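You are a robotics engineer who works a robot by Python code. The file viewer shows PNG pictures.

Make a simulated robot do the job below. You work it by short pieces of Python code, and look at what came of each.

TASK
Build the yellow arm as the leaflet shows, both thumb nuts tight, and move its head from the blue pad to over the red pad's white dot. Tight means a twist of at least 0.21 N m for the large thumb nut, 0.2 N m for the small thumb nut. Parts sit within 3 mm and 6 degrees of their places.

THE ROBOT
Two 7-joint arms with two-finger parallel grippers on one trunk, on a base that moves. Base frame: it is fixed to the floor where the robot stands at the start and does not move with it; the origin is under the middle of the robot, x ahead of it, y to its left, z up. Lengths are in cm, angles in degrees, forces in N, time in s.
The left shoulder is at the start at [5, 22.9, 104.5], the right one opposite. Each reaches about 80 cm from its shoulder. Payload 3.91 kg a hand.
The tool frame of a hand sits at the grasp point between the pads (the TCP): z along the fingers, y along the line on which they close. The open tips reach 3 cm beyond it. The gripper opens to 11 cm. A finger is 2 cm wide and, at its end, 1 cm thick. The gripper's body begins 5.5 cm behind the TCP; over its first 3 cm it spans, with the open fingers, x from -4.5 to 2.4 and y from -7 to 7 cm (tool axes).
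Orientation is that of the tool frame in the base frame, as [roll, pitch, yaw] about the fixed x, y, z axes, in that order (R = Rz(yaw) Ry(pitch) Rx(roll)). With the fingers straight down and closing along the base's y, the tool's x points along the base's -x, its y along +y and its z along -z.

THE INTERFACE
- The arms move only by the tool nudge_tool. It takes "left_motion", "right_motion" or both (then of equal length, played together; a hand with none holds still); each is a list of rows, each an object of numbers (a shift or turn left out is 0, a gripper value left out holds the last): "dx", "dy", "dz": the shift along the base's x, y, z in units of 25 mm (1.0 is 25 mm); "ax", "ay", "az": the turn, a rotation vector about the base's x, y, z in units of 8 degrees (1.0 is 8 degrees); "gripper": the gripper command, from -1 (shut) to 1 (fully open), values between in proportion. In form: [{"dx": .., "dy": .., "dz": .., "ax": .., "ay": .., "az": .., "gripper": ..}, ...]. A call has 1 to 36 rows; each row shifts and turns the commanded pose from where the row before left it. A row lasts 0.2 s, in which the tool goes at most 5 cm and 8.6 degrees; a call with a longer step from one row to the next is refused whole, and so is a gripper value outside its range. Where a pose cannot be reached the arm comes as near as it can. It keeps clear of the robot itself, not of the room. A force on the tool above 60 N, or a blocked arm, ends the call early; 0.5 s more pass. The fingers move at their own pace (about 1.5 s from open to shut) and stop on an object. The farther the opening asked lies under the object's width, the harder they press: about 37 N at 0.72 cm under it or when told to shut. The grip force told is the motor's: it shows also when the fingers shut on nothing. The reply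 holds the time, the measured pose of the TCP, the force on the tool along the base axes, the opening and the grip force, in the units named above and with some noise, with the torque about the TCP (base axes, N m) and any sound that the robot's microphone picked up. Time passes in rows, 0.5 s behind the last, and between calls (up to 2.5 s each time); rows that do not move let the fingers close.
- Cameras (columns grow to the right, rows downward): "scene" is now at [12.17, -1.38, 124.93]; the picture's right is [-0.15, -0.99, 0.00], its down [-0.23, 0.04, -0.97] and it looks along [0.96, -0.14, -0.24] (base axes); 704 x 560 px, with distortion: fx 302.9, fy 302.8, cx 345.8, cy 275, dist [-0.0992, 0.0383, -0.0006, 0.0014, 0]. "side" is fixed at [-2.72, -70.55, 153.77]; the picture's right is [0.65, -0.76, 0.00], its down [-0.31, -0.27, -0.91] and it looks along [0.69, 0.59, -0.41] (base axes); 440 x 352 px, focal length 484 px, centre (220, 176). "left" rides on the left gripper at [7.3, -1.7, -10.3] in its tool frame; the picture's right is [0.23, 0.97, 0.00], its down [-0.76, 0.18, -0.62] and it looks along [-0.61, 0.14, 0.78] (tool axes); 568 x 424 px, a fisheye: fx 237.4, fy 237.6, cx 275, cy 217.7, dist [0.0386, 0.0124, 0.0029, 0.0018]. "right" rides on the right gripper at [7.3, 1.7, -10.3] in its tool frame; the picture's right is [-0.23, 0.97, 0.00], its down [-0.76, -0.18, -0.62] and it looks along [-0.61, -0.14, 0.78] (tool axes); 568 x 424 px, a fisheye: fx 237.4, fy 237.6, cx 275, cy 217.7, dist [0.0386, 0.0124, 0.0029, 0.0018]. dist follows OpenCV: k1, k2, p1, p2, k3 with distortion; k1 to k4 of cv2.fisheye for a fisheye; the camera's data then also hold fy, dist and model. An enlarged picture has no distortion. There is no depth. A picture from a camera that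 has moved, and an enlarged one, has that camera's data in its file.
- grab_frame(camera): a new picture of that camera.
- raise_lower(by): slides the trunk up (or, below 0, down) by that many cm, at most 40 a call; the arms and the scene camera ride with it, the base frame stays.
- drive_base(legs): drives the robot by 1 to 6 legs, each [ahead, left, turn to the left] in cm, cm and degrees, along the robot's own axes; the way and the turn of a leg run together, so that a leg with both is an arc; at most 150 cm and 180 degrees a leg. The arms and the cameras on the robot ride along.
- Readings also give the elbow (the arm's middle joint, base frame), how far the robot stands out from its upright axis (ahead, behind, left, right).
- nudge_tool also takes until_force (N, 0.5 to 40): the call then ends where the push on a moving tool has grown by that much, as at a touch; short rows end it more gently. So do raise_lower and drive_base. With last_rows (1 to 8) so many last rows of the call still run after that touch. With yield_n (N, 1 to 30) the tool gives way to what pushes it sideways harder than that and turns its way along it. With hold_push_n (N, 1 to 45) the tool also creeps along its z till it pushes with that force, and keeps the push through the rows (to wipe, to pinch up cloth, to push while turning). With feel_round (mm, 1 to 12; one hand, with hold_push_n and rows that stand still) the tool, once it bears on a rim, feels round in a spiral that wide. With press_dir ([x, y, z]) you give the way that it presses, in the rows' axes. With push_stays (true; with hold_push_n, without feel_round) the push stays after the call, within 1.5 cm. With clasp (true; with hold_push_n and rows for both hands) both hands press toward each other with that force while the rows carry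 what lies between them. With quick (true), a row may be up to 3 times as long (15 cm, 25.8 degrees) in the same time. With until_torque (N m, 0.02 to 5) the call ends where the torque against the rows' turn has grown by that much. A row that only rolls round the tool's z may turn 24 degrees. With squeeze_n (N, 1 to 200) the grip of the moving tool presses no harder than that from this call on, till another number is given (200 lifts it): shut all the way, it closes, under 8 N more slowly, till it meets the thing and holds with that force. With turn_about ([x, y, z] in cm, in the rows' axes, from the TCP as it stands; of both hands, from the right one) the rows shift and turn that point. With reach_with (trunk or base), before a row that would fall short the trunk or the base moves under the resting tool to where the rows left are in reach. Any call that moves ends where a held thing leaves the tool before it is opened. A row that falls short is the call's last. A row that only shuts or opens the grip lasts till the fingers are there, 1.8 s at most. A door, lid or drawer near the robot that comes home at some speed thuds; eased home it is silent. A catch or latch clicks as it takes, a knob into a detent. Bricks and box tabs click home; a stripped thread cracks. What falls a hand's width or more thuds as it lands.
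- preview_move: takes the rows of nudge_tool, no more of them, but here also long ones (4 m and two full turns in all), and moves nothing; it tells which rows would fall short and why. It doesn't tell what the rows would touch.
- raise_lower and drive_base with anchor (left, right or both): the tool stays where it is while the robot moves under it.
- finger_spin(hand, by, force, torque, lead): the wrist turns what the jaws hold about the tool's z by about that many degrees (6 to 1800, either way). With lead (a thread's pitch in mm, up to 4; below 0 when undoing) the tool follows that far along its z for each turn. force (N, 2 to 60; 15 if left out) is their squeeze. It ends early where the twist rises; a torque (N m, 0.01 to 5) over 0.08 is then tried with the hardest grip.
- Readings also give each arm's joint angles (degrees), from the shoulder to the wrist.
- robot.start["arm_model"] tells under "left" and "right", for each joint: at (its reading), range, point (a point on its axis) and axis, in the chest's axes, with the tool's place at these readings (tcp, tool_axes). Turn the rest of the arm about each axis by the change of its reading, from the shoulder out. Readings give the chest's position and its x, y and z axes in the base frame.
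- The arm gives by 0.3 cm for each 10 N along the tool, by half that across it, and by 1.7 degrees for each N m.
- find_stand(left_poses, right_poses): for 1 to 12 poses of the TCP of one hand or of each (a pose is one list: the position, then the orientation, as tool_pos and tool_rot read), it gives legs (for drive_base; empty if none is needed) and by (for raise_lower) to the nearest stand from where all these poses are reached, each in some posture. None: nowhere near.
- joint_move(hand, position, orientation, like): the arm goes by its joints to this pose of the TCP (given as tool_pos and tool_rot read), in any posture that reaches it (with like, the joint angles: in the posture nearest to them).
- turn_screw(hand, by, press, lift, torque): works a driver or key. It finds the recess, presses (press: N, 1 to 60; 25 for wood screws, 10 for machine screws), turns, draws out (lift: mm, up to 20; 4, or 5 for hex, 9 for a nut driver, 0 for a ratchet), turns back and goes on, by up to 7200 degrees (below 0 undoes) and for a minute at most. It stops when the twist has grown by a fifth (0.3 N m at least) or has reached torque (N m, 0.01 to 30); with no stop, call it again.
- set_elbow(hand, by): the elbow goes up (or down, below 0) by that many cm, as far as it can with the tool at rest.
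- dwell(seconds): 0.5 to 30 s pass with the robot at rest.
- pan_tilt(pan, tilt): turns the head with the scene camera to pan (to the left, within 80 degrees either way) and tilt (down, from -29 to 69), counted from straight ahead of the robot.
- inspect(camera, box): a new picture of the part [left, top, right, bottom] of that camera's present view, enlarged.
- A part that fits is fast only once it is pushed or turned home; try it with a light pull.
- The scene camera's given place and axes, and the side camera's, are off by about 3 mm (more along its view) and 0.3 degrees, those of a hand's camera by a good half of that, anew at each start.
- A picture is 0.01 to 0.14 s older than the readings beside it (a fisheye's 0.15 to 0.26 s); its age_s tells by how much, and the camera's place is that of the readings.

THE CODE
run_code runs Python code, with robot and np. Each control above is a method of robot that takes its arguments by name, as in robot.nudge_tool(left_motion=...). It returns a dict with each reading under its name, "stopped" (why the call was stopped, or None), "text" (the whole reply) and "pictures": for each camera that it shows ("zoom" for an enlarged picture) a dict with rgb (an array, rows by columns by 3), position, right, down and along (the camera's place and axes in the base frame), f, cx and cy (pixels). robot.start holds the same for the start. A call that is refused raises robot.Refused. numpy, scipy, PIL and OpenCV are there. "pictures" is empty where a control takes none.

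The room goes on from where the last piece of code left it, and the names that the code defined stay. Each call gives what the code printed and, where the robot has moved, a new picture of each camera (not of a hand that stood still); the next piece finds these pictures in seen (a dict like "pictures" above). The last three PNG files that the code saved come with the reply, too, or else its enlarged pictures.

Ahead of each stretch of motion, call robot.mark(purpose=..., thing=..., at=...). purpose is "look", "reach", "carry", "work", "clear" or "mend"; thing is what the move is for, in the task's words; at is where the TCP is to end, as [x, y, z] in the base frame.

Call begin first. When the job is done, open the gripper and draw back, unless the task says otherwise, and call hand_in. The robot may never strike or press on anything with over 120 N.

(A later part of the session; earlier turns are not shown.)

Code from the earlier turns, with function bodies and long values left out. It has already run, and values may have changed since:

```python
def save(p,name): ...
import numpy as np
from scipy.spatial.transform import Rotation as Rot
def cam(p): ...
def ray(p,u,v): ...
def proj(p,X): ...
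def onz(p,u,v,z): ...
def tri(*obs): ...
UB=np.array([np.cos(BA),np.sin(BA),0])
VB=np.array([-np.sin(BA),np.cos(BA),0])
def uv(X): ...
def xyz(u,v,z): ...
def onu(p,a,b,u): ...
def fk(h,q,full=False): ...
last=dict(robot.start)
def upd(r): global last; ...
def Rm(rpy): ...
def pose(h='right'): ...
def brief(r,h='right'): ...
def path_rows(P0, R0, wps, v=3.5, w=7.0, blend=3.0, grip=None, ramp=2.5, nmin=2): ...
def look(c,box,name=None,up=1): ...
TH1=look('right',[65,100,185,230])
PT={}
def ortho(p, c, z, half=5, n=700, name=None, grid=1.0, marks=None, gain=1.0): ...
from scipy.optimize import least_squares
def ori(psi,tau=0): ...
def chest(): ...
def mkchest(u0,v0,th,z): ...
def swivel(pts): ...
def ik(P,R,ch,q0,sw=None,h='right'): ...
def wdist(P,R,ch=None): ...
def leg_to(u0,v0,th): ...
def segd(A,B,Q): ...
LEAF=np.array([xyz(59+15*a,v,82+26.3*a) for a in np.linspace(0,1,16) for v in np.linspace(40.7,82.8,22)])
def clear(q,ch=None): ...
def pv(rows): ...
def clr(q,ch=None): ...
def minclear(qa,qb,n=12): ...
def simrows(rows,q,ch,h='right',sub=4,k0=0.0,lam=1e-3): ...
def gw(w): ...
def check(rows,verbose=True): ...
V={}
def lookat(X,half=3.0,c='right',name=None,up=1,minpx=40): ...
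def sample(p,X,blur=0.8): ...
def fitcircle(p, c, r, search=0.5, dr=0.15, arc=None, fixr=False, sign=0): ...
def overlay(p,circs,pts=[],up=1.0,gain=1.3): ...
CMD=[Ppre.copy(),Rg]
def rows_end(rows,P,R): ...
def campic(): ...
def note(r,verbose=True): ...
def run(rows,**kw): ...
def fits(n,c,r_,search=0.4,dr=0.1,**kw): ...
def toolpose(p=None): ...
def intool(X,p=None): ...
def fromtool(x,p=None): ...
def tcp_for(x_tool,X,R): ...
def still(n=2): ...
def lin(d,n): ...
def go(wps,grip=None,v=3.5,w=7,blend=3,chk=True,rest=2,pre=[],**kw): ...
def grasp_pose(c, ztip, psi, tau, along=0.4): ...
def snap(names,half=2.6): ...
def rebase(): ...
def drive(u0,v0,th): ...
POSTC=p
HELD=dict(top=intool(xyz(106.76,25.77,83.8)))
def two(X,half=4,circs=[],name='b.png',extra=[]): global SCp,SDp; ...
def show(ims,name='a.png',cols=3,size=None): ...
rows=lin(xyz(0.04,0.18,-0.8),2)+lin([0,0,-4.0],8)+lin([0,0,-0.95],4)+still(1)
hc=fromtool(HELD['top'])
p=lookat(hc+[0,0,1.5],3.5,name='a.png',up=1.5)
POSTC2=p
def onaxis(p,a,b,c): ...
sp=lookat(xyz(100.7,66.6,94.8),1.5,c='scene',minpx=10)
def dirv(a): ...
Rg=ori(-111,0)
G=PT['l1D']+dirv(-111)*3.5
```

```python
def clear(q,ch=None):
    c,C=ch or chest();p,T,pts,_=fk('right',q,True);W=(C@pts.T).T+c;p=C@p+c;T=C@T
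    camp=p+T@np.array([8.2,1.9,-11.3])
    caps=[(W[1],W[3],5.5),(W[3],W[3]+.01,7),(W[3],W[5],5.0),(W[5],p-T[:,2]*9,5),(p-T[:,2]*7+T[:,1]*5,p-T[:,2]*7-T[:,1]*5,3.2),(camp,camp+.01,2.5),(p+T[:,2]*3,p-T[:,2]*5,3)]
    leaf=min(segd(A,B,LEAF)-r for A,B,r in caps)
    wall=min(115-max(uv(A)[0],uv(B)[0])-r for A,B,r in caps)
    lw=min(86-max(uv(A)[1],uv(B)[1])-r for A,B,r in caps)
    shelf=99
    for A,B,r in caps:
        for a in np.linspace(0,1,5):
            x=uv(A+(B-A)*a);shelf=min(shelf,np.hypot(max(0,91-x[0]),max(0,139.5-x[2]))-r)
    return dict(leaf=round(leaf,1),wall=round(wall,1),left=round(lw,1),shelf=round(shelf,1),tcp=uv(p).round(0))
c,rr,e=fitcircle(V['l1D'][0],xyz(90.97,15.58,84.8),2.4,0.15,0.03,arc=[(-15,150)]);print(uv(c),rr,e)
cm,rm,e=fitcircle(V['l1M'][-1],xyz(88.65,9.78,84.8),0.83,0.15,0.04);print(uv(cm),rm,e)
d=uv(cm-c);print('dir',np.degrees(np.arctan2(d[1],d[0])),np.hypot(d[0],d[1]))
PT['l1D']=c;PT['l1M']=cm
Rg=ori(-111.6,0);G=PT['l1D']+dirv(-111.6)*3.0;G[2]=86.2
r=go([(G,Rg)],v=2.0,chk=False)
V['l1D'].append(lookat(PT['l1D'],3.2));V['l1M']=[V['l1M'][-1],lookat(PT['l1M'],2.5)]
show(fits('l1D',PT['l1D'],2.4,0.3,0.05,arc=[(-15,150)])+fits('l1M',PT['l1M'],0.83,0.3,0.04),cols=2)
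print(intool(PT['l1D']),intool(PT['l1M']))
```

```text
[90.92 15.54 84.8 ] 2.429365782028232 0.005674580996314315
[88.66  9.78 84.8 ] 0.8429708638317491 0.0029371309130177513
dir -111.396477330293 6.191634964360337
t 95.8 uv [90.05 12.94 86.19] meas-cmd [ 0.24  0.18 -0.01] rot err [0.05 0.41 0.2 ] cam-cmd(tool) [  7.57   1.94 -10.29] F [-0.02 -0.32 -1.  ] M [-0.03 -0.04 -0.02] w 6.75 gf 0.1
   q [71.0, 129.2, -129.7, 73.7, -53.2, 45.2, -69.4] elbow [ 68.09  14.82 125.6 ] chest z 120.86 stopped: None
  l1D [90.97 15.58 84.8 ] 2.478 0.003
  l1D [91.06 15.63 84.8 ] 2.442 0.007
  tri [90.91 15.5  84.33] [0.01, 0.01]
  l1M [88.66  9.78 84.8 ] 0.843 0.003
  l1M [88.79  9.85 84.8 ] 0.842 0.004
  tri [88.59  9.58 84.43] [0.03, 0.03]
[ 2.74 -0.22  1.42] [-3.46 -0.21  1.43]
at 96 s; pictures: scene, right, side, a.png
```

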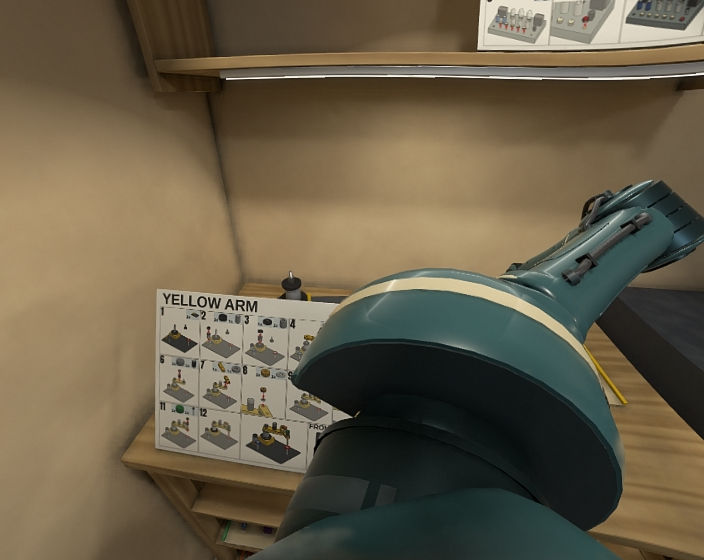

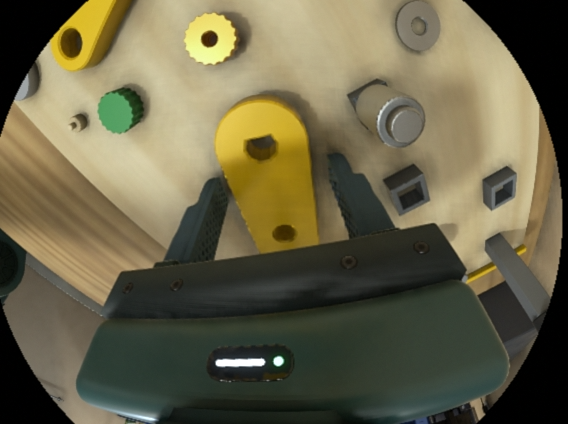

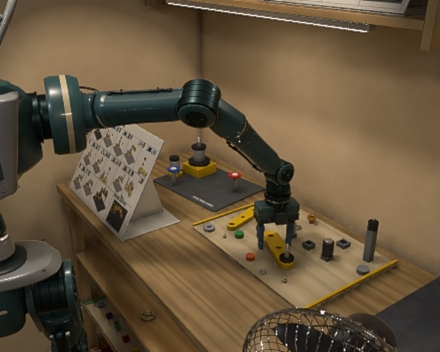

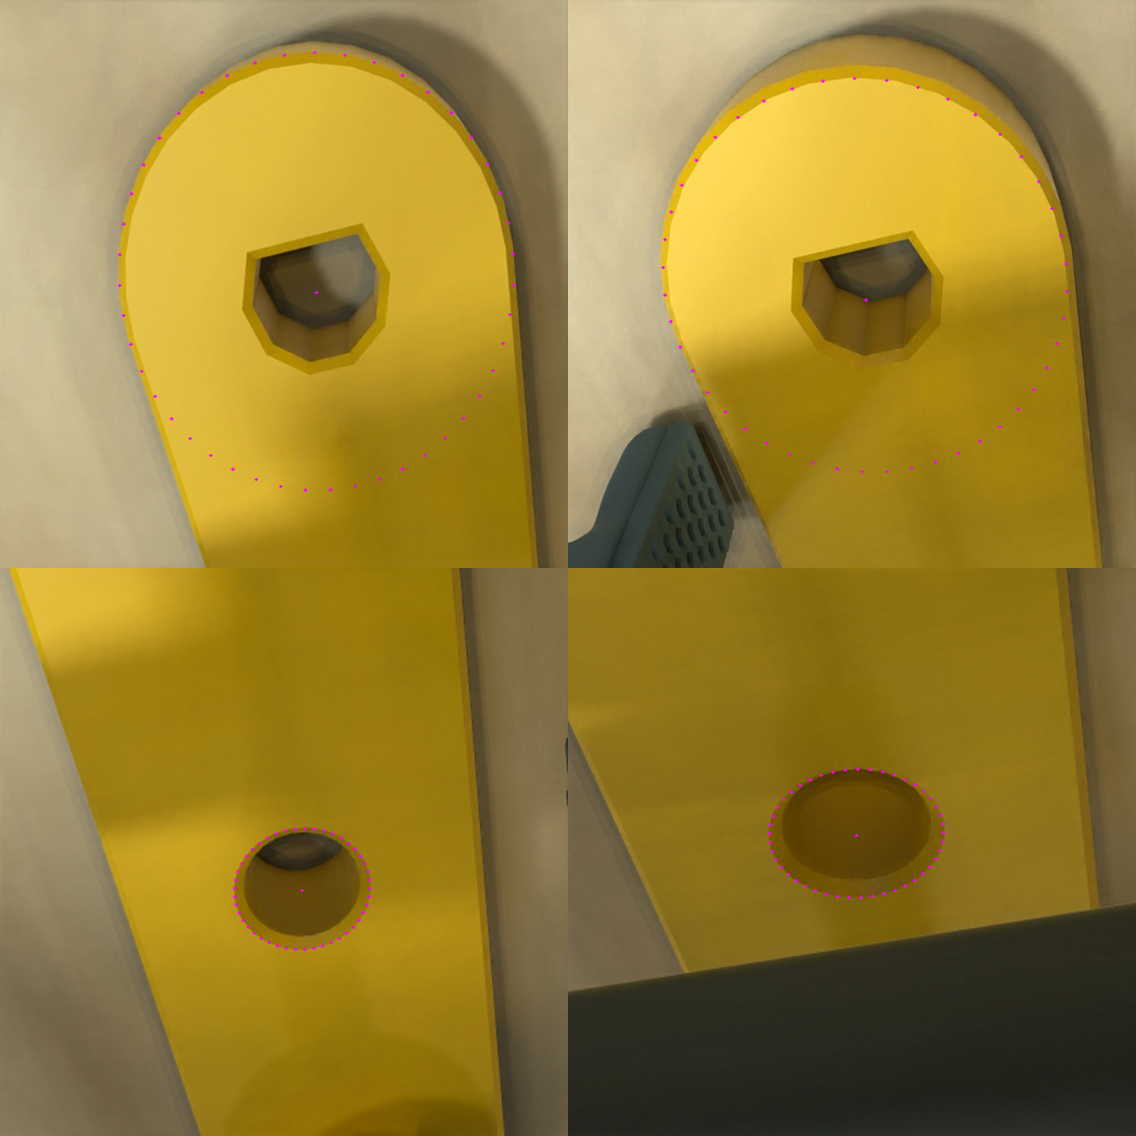

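```python
rebase()
HELD=dict(D=intool(xyz(91.04,15.62,84.8)),M=intool(xyz(88.79,9.85,84.8)));print(HELD)
pre=lin(dirv(-21.6)*-0.1,1)+[dict(gripper=-1.0)]
HELD['D'][1]=-0.01;HELD['M'][1]=-0.01
Rp=ori(-111.5,0);PT['post']=xyz(100.72,66.6,96.6)
T=tcp_for(HELD['D'],PT['post']+[0,0,2.0+1.0],Rp)
robot.mark(purpose='carry',thing='long yellow link',at=list(T-[0,0,4.5]))
r=go([(CMD[0]+[0,0,10],None),(xyz(97,45,102),Rp),(T+[0,0,1],Rp),(T,Rp)],pre=pre,blend=5)
rebase()
pD=lookat(fromtool(HELD['D']),3.2);pM=lookat(fromtool(HELD['M']),2.5)
c,rr,e=fitcircle(pD,fromtool(HELD['D']),2.44,0.25,0.03,arc=[(-15,150)]);cm,rm,e=fitcircle(pM,fromtool(HELD['M']),0.84,0.4,0.03)
d=uv(cm-c);print(uv(c),rr,uv(cm),rm,'dir',np.degrees(np.arctan2(d[1],d[0])),np.hypot(d[0],d[1]))
show([overlay(pD,[(c,rr)],gain=1.1),ortho(pD,c,c[2],1.5,568,grid=0.5)])
two(PT['post']+[0,0,1],5)
```

```text
{'D': array([ 2.85, -0.14,  1.42]), 'M': array([-3.34, -0.12,  1.43])}
rows 25 clear {'leaf': 0.0, 'wall': 7.5, 'left': 12.6, 'shelf': 9.1} maxerr 0.0 q end [  53.   63.  -21.   49. -125.  105.  -22.]
preview: every row is in reach
Traceback (most recent call last):
  File "code60", line 9, in <module>
    r=go([(CMD[0]+[0,0,10],None),(xyz(97,45,102),Rp),(T+[0,0,1],Rp),(T,Rp)],pre=pre,blend=5)
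  File "code38", line 12, in go
    assert min(m.values())>(1.0 if chk is True else chk),'clearance'
           ^^^^^^^^^^^^^^^^^^^^^^^^^^^^^^^^^^^^^^^^^^^^^
AssertionError: clearance
at 96 s; pictures: scene, side
```

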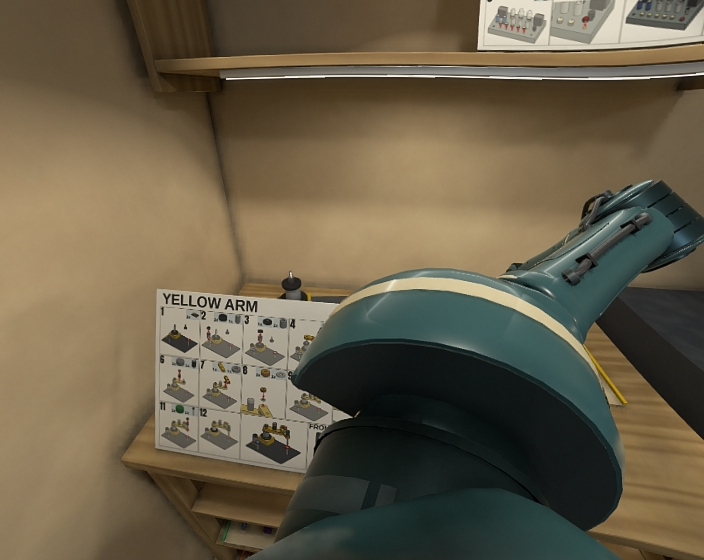

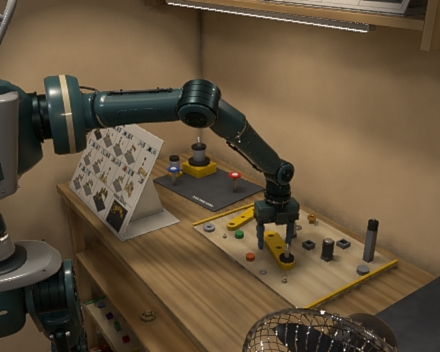

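```python
mid=xyz(96,36,102)
rows=pre+path_rows(rows_end(pre,*CMD)[0],CMD[1],[(CMD[0]+[0,0,10],None),(mid,Rp)],blend=5)
check(rows);o,e=simrows(rows,last['right_joint angles'],chest());qa=o[-1]
def jplan(qa,P,R,sw,q0=None,verbose=True):
    qb,e,pts,s=ik(P,R,chest(),q0 if q0 is not None else [95,70,-80,50,-100,90,qa[6]+30],sw)
    c,C=chest();out=[]
    for a in np.linspace(0,1,9):
        q=qa+(qb-qa)*a;p,Tm=fk('right',q);d=clear(q);out.append(d)
        if verbose: print(uv(C@p+c).round(1),'z axis',uv(C@Tm[:,2]),{k:float(v) for k,v in d.items() if k!='tcp'})
    print('qb',qb.round(0),'err',round(e,3));return qb
qb=jplan(qa,T+[0,0,1],Rp,10)
```

```text
rows 15 clear {'leaf': 14.3, 'wall': 11.2, 'left': 40.6, 'shelf': 8.7} maxerr 0.0 q end [ 35. 124. -75.  86. -55.  62. -37.]
[ 96.  36. 102.] z axis [-0.01  0.   -1.  ] {'leaf': 14.4, 'wall': 11.2, 'left': 40.6, 'shelf': 8.8}
[96.3 37.3 98.7] z axis [-0.06  0.03 -1.  ] {'leaf': 15.2, 'wall': 10.5, 'left': 39.8, 'shelf': 11.4}
[96.6 39.6 95.9] z axis [-0.11  0.06 -0.99] {'leaf': 15.4, 'wall': 9.6, 'left': 37.8, 'shelf': 13.1}
[96.8 42.9 93.8] z axis [-0.14  0.06 -0.99] {'leaf': 13.4, 'wall': 9.0, 'left': 34.6, 'shelf': 14.1}
[97.2 46.8 92.8] z axis [-0.16  0.06 -0.99] {'leaf': 11.3, 'wall': 8.5, 'left': 30.6, 'shelf': 15.1}
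[97.6 51.2 93. ] z axis [-0.16  0.05 -0.99] {'leaf': 9.0, 'wall': 8.2, 'left': 26.0, 'shelf': 15.6}
[98.2 55.7 94.5] z axis [-0.13  0.03 -0.99] {'leaf': 7.3, 'wall': 8.0, 'left': 21.3, 'shelf': 15.5}
[98.9 60.  97.5] z axis [-0.08  0.01 -1.  ] {'leaf': 7.0, 'wall': 7.7, 'left': 16.7, 'shelf': 14.7}
[ 99.7  63.9 102. ] z axis [ 0. -0. -1.] {'leaf': 8.4, 'wall': 7.5, 'left': 12.6, 'shelf': 12.7}
qb [ 103.   72. -110.   50.  -82.   86.  -17.] err 0.0
at 96 s; pictures: none, as the robot has not moved
```

```python
q=np.array(last['right_joint angles']);print('swivel',swivel(fk('right',q,True)[2]))
rows=pre+path_rows(rows_end(pre,*CMD)[0],CMD[1],[(CMD[0]+[0,0,7],None),(xyz(97,42,100),Rp),(T+[0,0,0.7],Rp),(T,Rp)],blend=5)+still(2)
for sw in [35,25,15,5]:
    q2,e,pts,s=ik(CMD[0],CMD[1],chest(),q+[20,0,0,0,-20,10,0],sw)
    o,e=simrows(rows,q2,chest(),sub=2)
    print(sw,q2.round(0),'elbow z %.1f'%pts[3][2],'max j2',o[:,1].max().round(0),'end',o[-1].round(0),'leaf',min(clear(x)['leaf'] for x in o),e.max().round(1))
```

```text
swivel 53.513074517903966
35 [  84.  136. -124.   74.  -72.   55.  -62.] elbow z 122.0 max j2 139.0 end [  70.   71.  -59.   50. -103.   95.  -17.] leaf 4.0 0.0
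25 [  91.  139. -121.   74.  -81.   61.  -61.] elbow z 119.6 max j2 141.0 end [ 78.  72. -73.  50. -97.  92. -17.] leaf 5.2 0.0
15 [  97.  142. -117.   74.  -89.   67.  -60.] elbow z 117.1 max j2 144.0 end [ 86.  73. -85.  50. -91.  90. -17.] leaf 6.2 0.0
5 [ 104.  144. -113.   74.  -97.   73.  -60.] elbow z 114.4 max j2 145.0 end [ 94.  73. -98.  50. -86.  87. -17.] leaf 7.2 0.0
at 96 s; pictures: none, as the robot has not moved
```

```python
robot.mark(purpose='reach',thing='long yellow link',at=list(CMD[0]))
r=robot.set_elbow(hand='right',by=-7.5);note(r);rebase()
pD=lookat(xyz(91.04,15.62,84.8),3.2);pM=lookat(xyz(88.79,9.85,84.8),2.5)
c,rr,e=fitcircle(pD,xyz(91.04,15.62,84.8),2.44,0.35,0.03,arc=[(-15,150)]);cm,rm,e=fitcircle(pM,xyz(88.79,9.85,84.8),0.84,0.4,0.03)
HELD=dict(D=intool(c),M=intool(cm));print(HELD)
y=(HELD['D'][1]+HELD['M'][1])/2
assert abs(y)<0.5
pre=lin(dirv(-21.6)*y,1)+[dict(gripper=-1.0)]
HELD['D'][1]=-0.01;HELD['M'][1]=-0.01
T=tcp_for(HELD['D'],PT['post']+[0,0,2.0+1.0],Rp)
robot.mark(purpose='carry',thing='long yellow link',at=list(T-[0,0,4.5]))
r=go([(CMD[0]+[0,0,7],None),(xyz(97,42,100),Rp),(T+[0,0,0.7],Rp),(T,Rp)],pre=pre,blend=5,chk=3)
rebase()
pD=lookat(fromtool(HELD['D']),3.2);pM=lookat(fromtool(HELD['M']),2.5)
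c,rr,e=fitcircle(pD,fromtool(HELD['D']),2.44,0.25,0.03,arc=[(-15,150)]);cm,rm,e=fitcircle(pM,fromtool(HELD['M']),0.84,0.4,0.03)
d=uv(cm-c);print(uv(c),rr,uv(cm),rm,'dir',np.degrees(np.arctan2(d[1],d[0])),np.hypot(d[0],d[1]))
show([overlay(pD,[(c,rr)],gain=1.1),ortho(pD,c,c[2],1.5,568,grid=0.5)])
two(PT['post']+[0,0,1],5)
```

```text
t 97.1 uv [90.02 12.9  86.27] meas-cmd [-0.11 -0.02  0.04] rot err [-0.04  0.45  0.2 ] cam-cmd(tool) [  7.21   1.66 -10.28] F [ 0.36 -0.22  0.9 ] M [-0.   -0.02  0.01] w 6.75 gf 0.0
   q [93.5, 140.4, -119.0, 73.9, -84.9, 63.9, -60.5] elbow [ 63.11  11.23 118.33] chest z 120.83 stopped: None
{'D': array([ 2.96, -0.04,  1.44]), 'M': array([-3.33, -0.07,  1.45])}
rows 24 clear {'leaf': 5.6, 'wall': 7.5, 'left': 12.7, 'shelf': 13.8} maxerr 0.0 q end [ 82.  73. -79.  50. -94.  91. -17.]
preview: every row is in reach
t 99.7 uv [92.02 21.78 95.32] meas-cmd [ -7.63 -42.06  -5.72] rot err [ 0.13  0.06 -0.4 ] cam-cmd(tool) [-34.78  10.01  -4.52] F [-0.29 -0.07 -0.2 ] M [0.03 0.01 0.  ] w 0.0 gf 29.4
   q [77.8, 136.1, -103.5, 87.2, -79.5, 69.0, -45.0] elbow [ 65.25  12.48 124.88] chest z 120.87 stopped: stopped in row 10 (right hand): the held thing left the tool; the commanded pose is now the measured one
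   >> stopped in row 10 (right hand): the held thing left the tool; the commanded pose is now the measured one
[92.8  24.65 93.85] 2.4899783355529665 [90.36 18.16 93.85] 0.8414072007446942 dir -110.55869169855355 6.931868187592046
at 100 s; pictures: scene, right, side, a.png, b.png
```

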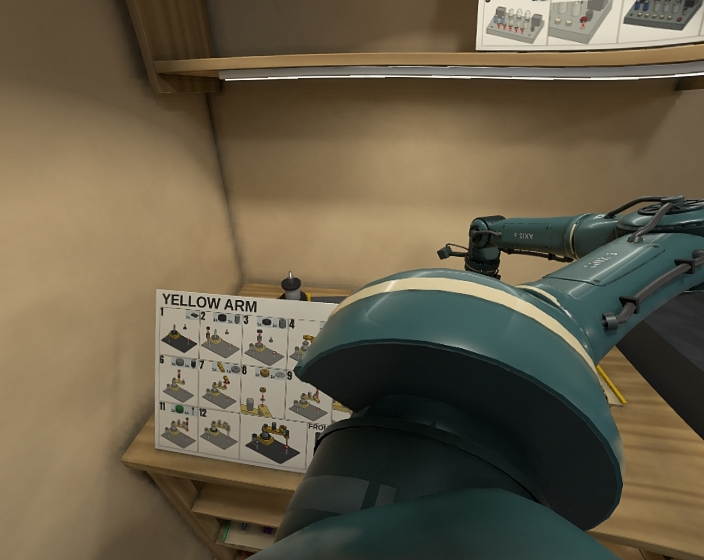

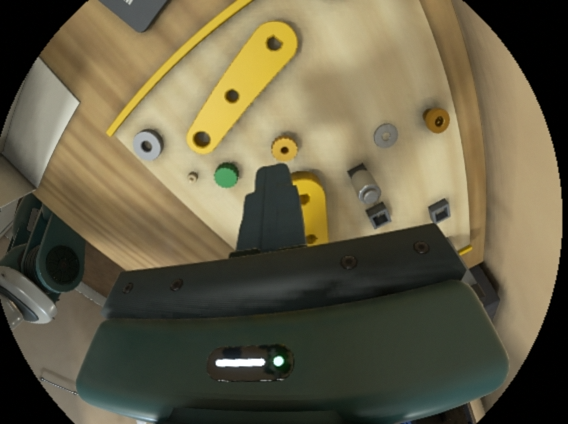

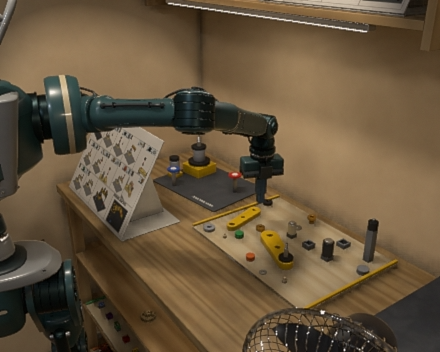

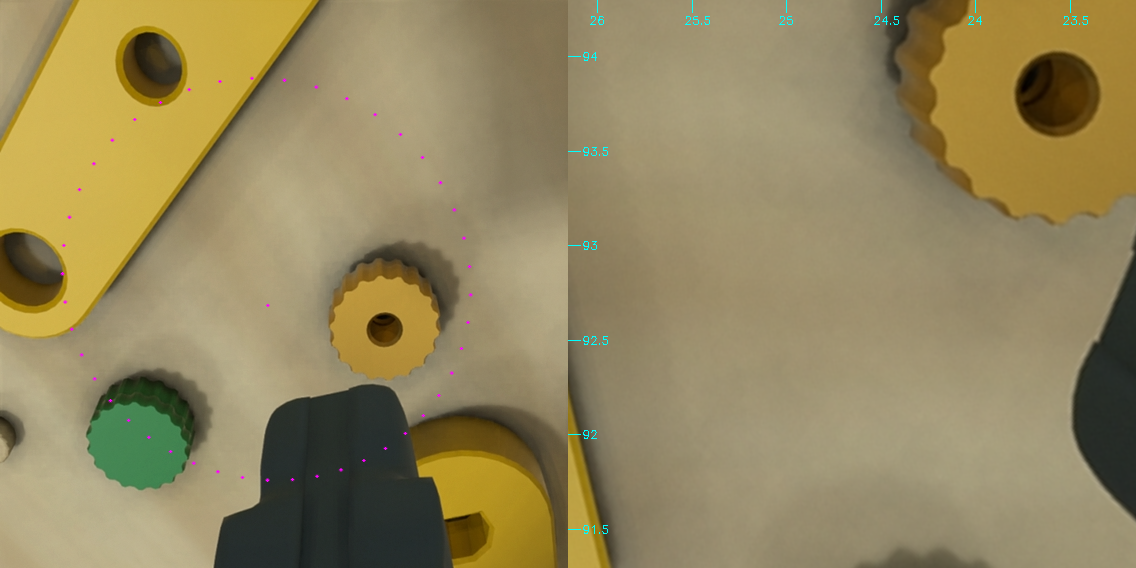

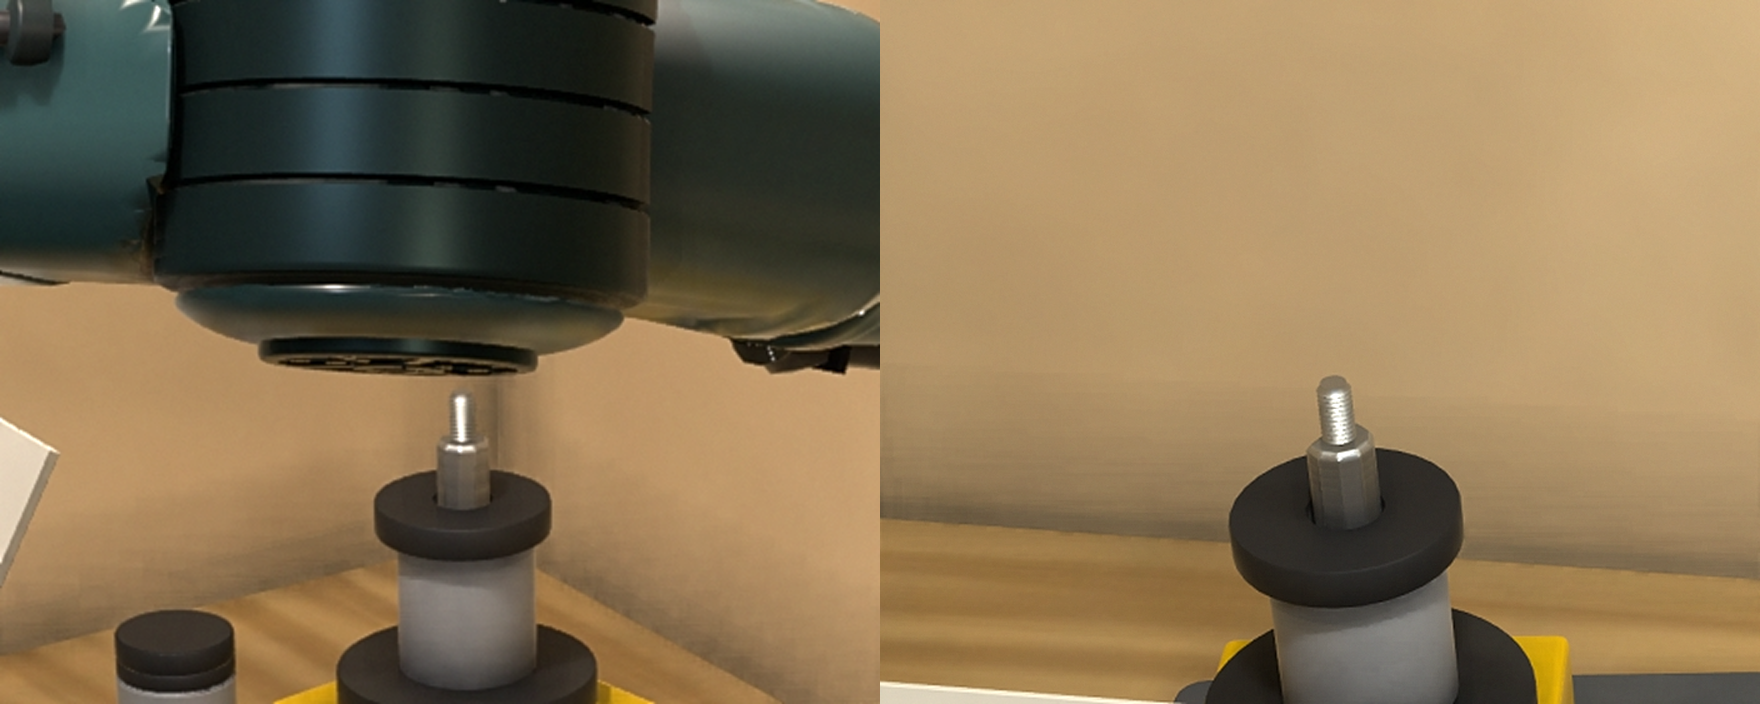

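```python
a=look('side',[245,205,335,285]);b=lookat(PT['l1D'],7)
pb=robot.grab_frame(camera='right')['pictures']['right']
show([overlay(a,[(xyz(90.97,15.58,84.8)+xyz(0.3,-0.3,0),2.5)],up=2),ortho(b,xyz(89.5,12,0),84.8,7,704)])
print(r['text'])
```

```text
clock: 99.7
left_tool_pos: [21.98, 72.18, 106.1]
left_tool_rot: [-179.9, 0.1, -119.0]
left_wrist_force: [-0.6, 0.4, -0.9]
left_moment: [0.03, 0.03, -0.03]
left_width: 11.02
left_finger_force: 0.1
left_joint angles: [108.8, 83.2, -99.3, 138.4, -81.6, 94.6, -124.6]
left_elbow: [-7.6, 67.25, 122.14]
right_tool_pos: [94.55, -1.29, 95.32]
right_tool_rot: [-179.9, -0.1, 54.0]
right_wrist_force: [-0.3, 0.0, -0.2]
right_moment: [0.03, 0.0, 0.0]
right_width: 0.0
right_finger_force: 29.4
right_joint angles: [77.8, 136.1, -103.5, 87.2, -79.5, 69.0, -45.0]
right_elbow: [66.33, -3.79, 124.88]
right joints allow a turn about the tool's z of: [300.0, -120.0]
trunk travel left (down, up): [-42.7, 7.6]
robot x, y, heading: [34.33, 32.26, 60.9]
stands out: [33.7, 29.5, 59.7, 74.9]
chest position: [33.98, 32.16, 120.87]
chest axes: [[0.4861, 0.8739, 0.0014], [-0.8739, 0.4861, -0.0001], [-0.0008, -0.0012, 1.0]]
head pan, tilt: [-67.9, 32.0]
stopped in row 10 (right hand): the held thing left the tool; the commanded pose is now the measured one
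at 100 s; pictures: a.png
```

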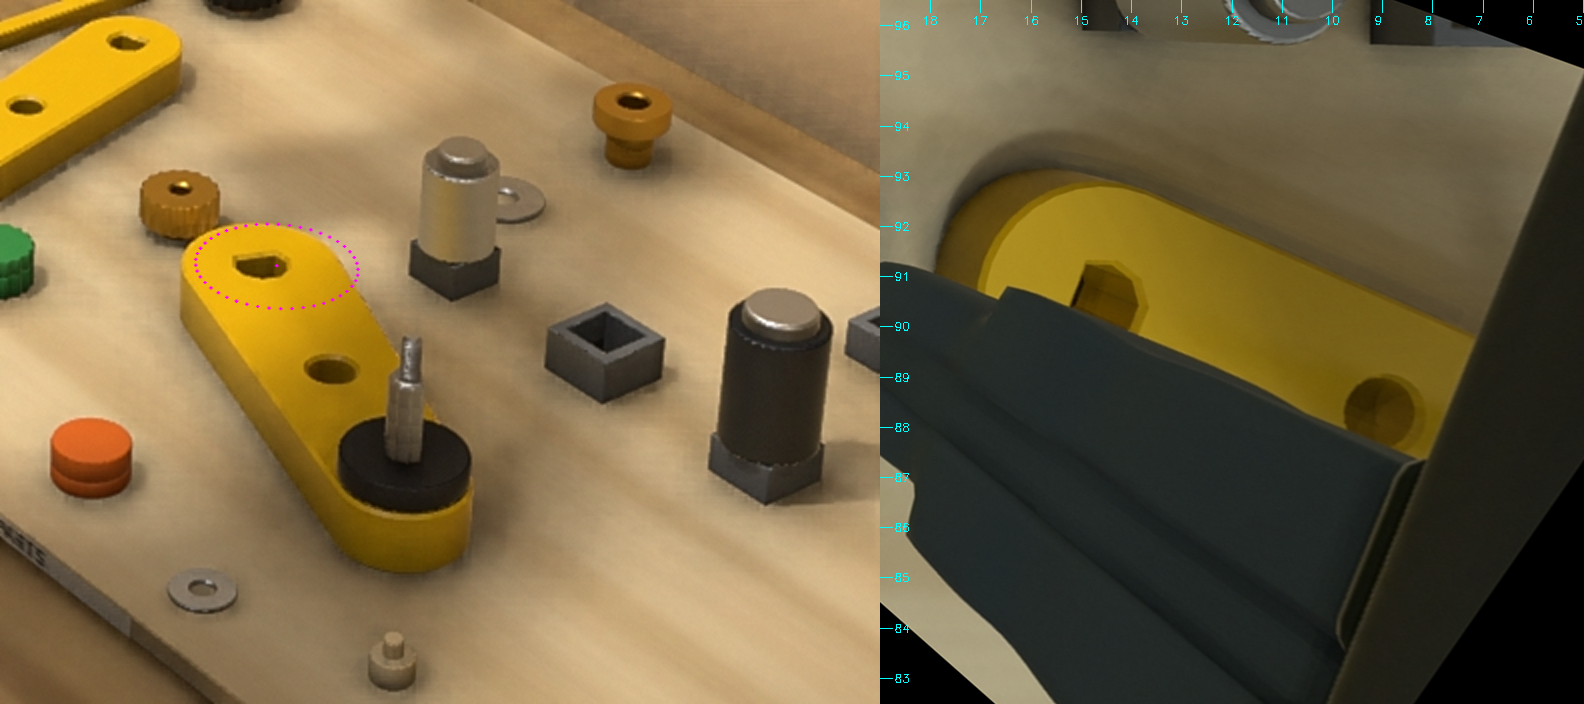

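```python
rebase();CMD[1]=Rot.from_euler('z',-0.4,degrees=True)*Rp
Rg=ori(-111.6,0);G=xyz(90.97,15.58,0)+dirv(-111.6)*4.5;G[2]=86.15
robot.mark(purpose='mend',thing='long yellow link',at=list(G))
r=go([(G+[0,0,6.5],Rg),(G+[0,0,3.0],Rg)],grip=gw(6.6),v=2.5,blend=2)
rebase()
pD=lookat(xyz(90.97,15.58,84.8),3.2);pM=lookat(xyz(88.7,9.8,84.8),2.5)
c,rr,e=fitcircle(pD,xyz(90.97,15.58,84.8),2.44,0.7,0.03,arc=[(-15,150)]);cm,rm,e=fitcircle(pM,xyz(88.7,9.8,84.8),0.84,0.7,0.03)
d=uv(cm-c);print(uv(c),rr,uv(cm),rm,'dir',np.degrees(np.arctan2(d[1],d[0])),np.hypot(d[0],d[1]))
show([overlay(pD,[(c,rr)],gain=1.1),overlay(pM,[(cm,rm)],gain=1.1)])
```

```text
rows 11 clear {'leaf': 19.2, 'wall': 15.3, 'left': 42.1, 'shelf': 18.3} maxerr 0.0 q end [  87.  142. -116.   76.  -80.   64.  -62.]
preview: every row is in reach
t 102.0 uv [89.42 11.6  88.99] meas-cmd [ 0.1   0.21 -0.16] rot err [ 0.04  0.09 -0.3 ] cam-cmd(tool) [  7.49   1.87 -10.21] F [0.39 0.92 0.  ] M [0.   0.03 0.  ] w 6.6 gf 0.0
   q [80.6, 139.8, -118.6, 76.3, -72.7, 58.8, -63.3] elbow [ 63.32  11.46 123.24] chest z 120.46 stopped: None
[91.02 15.92 84.8 ] 2.461009294808802 [88.78 10.15 84.8 ] 0.8355943279832907 dir -111.2288850266926 6.185253442493853
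at 102 s; pictures: scene, right, side, a.png
```

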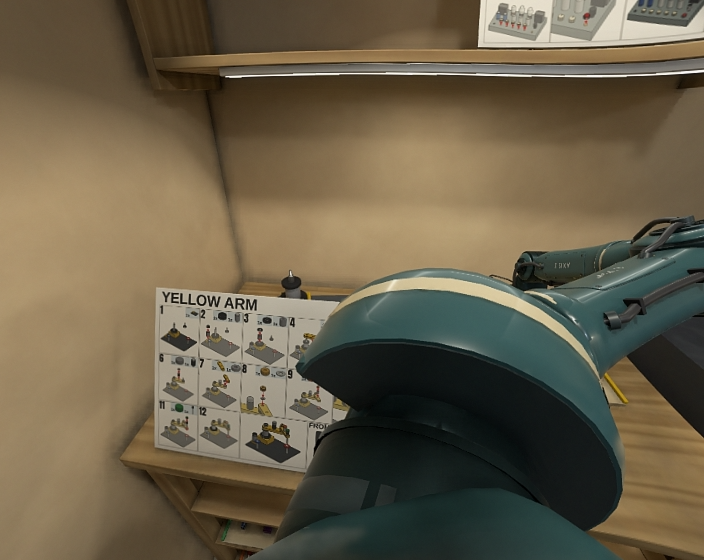

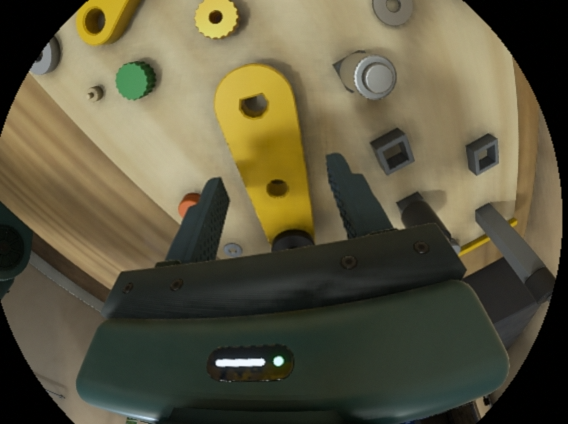

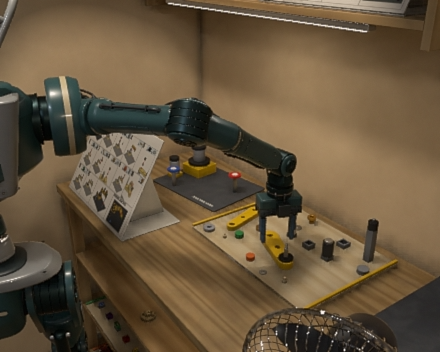

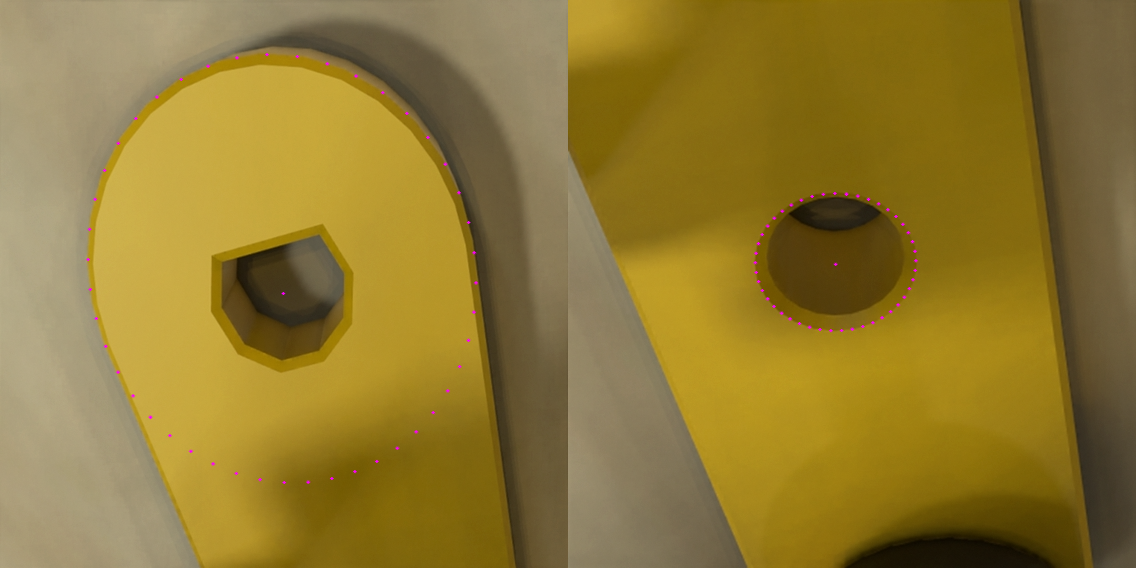

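```python
GRIP=[dict(gripper=-1.0)]+still(4)
Rg=ori(-111.3,0);G=c+dirv(-111.3)*4.8;G[2]=86.1
r=go([(G,Rg)],v=1.5,chk=False,rest=0)
r=run(GRIP)
HELD=dict(D=intool(c),M=intool(cm));print(HELD)
robot.mark(purpose='carry',thing='long yellow link',at=list(xyz(99,62.1,96.5)))
r=run(lin([0,0,0.3],1)+lin([0,0,2.4],3)+lin([0,0,0.3],1)+still(3))
rebase()
pD=lookat(fromtool(HELD['D']),3.2);pM=lookat(fromtool(HELD['M']),2.5)
a=look('side',[245,195,335,285])
show([overlay(pD,[(fromtool(HELD['D']),2.46)],gain=1.1),overlay(a,[],up=1.6)])
```

```text
t 103.4 uv [89.22 11.49 86.12] meas-cmd [-0.06  0.05  0.02] rot err [-0.06  0.13 -0.  ] cam-cmd(tool) [  7.32   1.62 -10.16] F [ 0.22 -0.05 -1.  ] M [0.   0.03 0.01] w 6.6 gf 0.2
   q [84.4, 138.4, -123.7, 74.1, -73.6, 56.0, -64.2] elbow [ 63.79  11.36 121.47] chest z 120.46 stopped: None
t 105.0 uv [89.21 11.49 86.14] meas-cmd [-0.06  0.04  0.04] rot err [-0.06  0.13 -0.1 ] cam-cmd(tool) [  7.31   1.6  -10.18] F [0.46 1.04 0.3 ] M [ 0.03  0.01 -0.03] w 4.56 gf 37.1
   q [84.4, 138.4, -123.6, 74.2, -73.6, 55.9, -64.2] elbow [ 63.79  11.36 121.47] chest z 120.46 stopped: None
{'D': array([4.8 , 0.1 , 1.21]), 'M': array([-1.38,  0.11,  1.22])}
t 106.7 uv [89.26 11.52 89.13] meas-cmd [-0.01  0.08  0.03] rot err [ 0.04  0.09 -0.1 ] cam-cmd(tool) [  7.19   1.67 -10.33] F [-0.46  0.19 -1.6 ] M [ 0.06 -0.   -0.02] w 4.56 gf 37.2
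   q [79.9, 140.0, -118.9, 76.8, -72.1, 58.2, -64.0] elbow [ 63.14  11.44 123.48] chest z 120.46 stopped: None
at 107 s; pictures: scene, right, side, a.png
```

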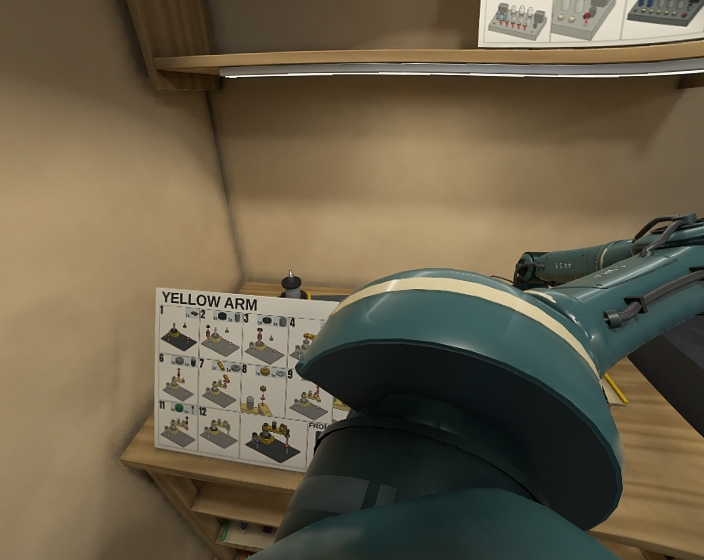

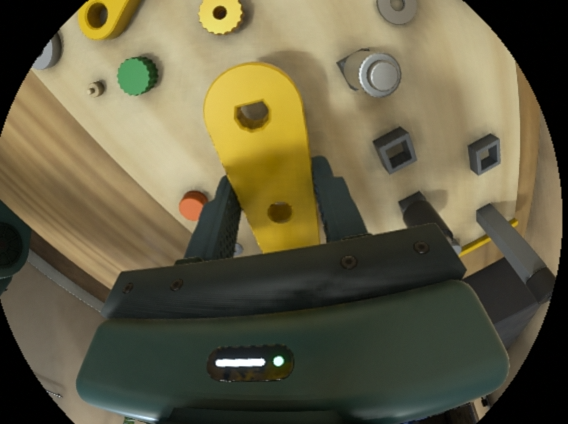

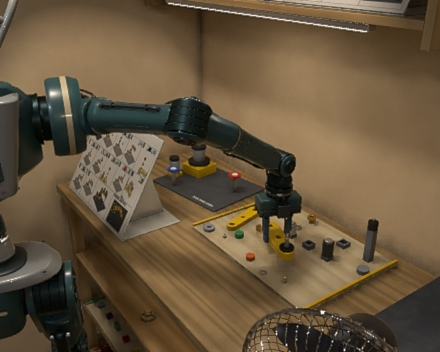

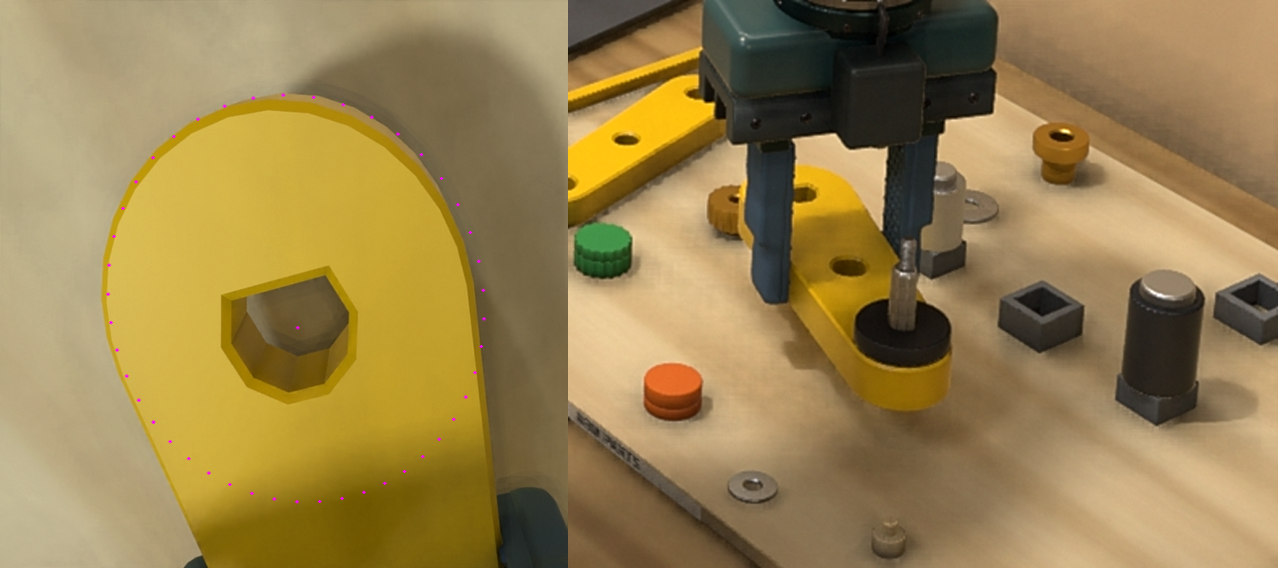

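```python
HELD['D'][1]=0;HELD['M'][1]=0
Rp=ori(-111.5,0)
T=tcp_for(HELD['D'],PT['post']+[0,0,2.0+1.0],Rp)
r=go([(CMD[0]+xyz(1,3,5),None),(xyz(97,42,99.5),Rp),(T+[0,0,0.5],Rp),(T,Rp)],blend=5,chk=3,v=3.0)
rebase()
pD=lookat(fromtool(HELD['D']),3.2);pM=lookat(fromtool(HELD['M']),2.5)
c,rr,e=fitcircle(pD,fromtool(HELD['D']),2.44,0.25,0.03,arc=[(-15,150)]);cm,rm,e=fitcircle(pM,fromtool(HELD['M']),0.84,0.4,0.03)
d=uv(cm-c);print(uv(c),rr,uv(cm),rm,'dir',np.degrees(np.arctan2(d[1],d[0])),np.hypot(d[0],d[1]))
show([overlay(pD,[(c,rr)],gain=1.1),ortho(pD,c,c[2],1.5,568,grid=0.5)])
two(PT['post']+[0,0,1],5)
```

```text
rows 24 clear {'leaf': 4.2, 'wall': 8.2, 'left': 14.3, 'shelf': 13.2} maxerr 0.0 q end [ 68.  76. -60.  56. -99.  94. -15.]
preview: every row is in reach
t 111.6 uv [ 98.93  62.46 100.72] meas-cmd [-0.03  0.33 -0.09] rot err [0.04 0.09 0.1 ] cam-cmd(tool) [  7.56   1.62 -10.15] F [-0.63  0.46 -0.8 ] M [0.02 0.   0.01] w 4.56 gf 37.1
   q [67.7, 76.0, -60.9, 56.1, -98.4, 93.2, -15.1] elbow [ 79.45  39.41 118.36] chest z 121.07 stopped: None
[100.74  66.87  99.48] 2.451014551847254 [98.51 61.11 99.47] 0.8177465585910774 dir -111.16151831397515 6.184328450236859
at 112 s; pictures: scene, right, side, a.png, b.png
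```

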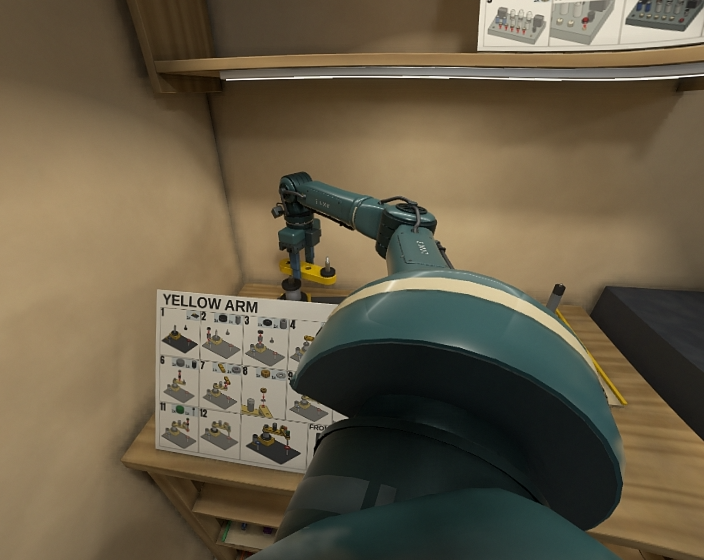

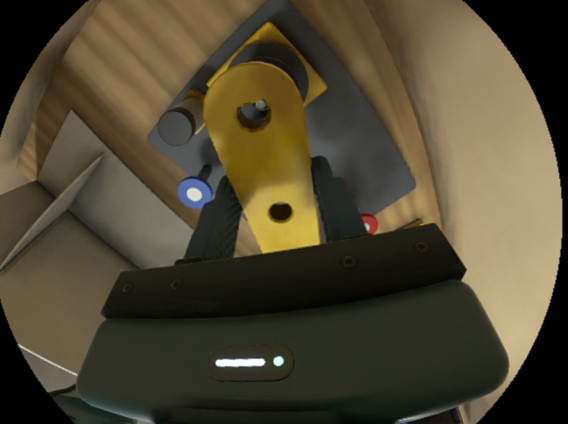

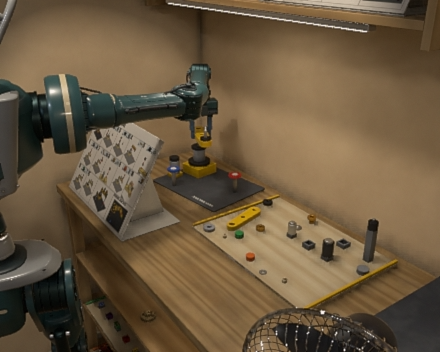

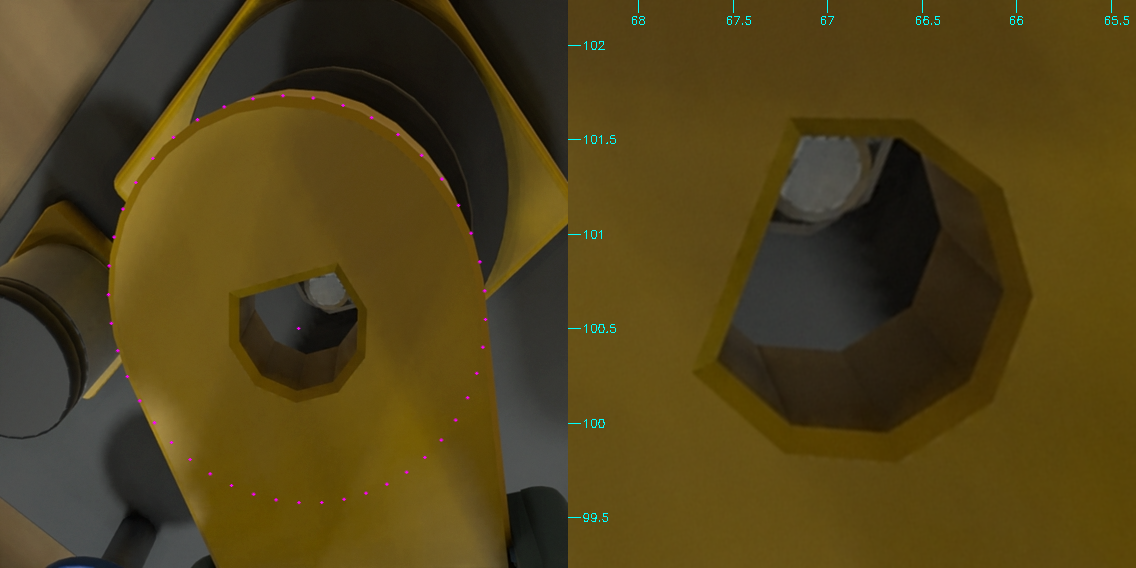

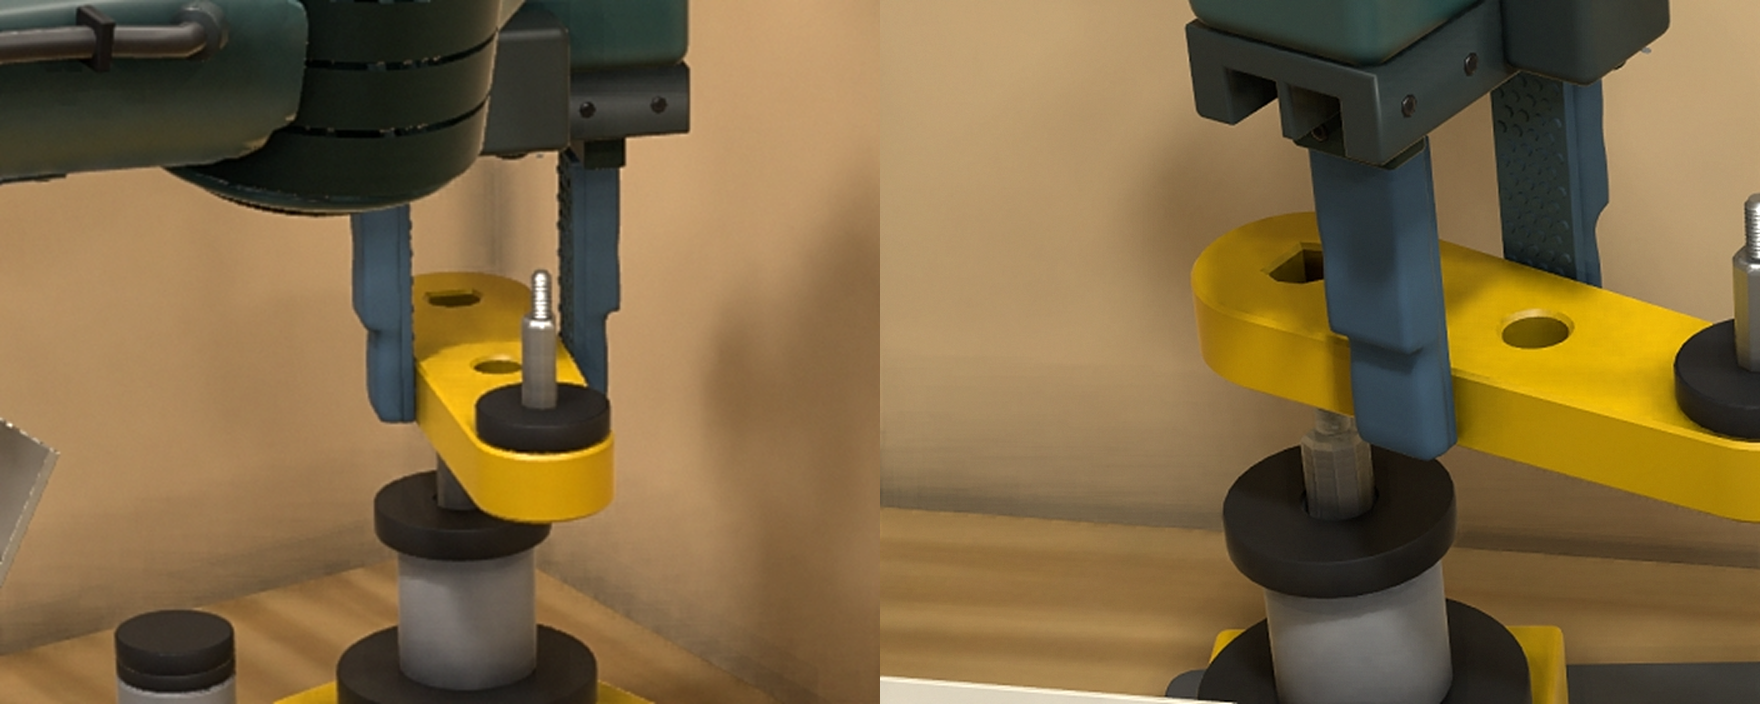

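```python
def circ2d(pts):
    pts=np.array(pts,float);f=least_squares(lambda x:np.hypot(*(pts-x[:2]).T)-x[2],[*pts.mean(0),50]);return f.x
x=circ2d([(790,117),(914,119),(1003,187),(1032,295),(993,401),(896,462),(783,453),(693,372)])
s=3/567;hole=uv(c)+np.array([(283.5-x[1])*s,(283.5-(x[0]-568))*s,0]);print(hole,x[2]*s)
ct,rt,e=fitcircle(pD,onz(pD,325,289,96.6),0.28,0.1,0.05);print('tip',uv(ct),rt,uv(onz(pD,325,289,96.6)))
pb=lookat(xyz(87.45,62,89.05),2.6);cb,rb,e=fitcircle(pb,xyz(87.45,62,89.05),0.9,0.6,0.04);print('blue',uv(cb),rb)
print('flat normal',90-np.degrees(np.arctan2(97,255)))
```

```text
[100.72  66.87  99.48] 0.9541377064836886
tip [100.81  66.59  96.6 ] 0.2946320483449592 [100.83  66.66  96.6 ]
blue [87.61 62.14 89.05] 0.8937771119466651
flat normal 69.17357773351264
at 112 s; pictures: 483_zoom.png
```

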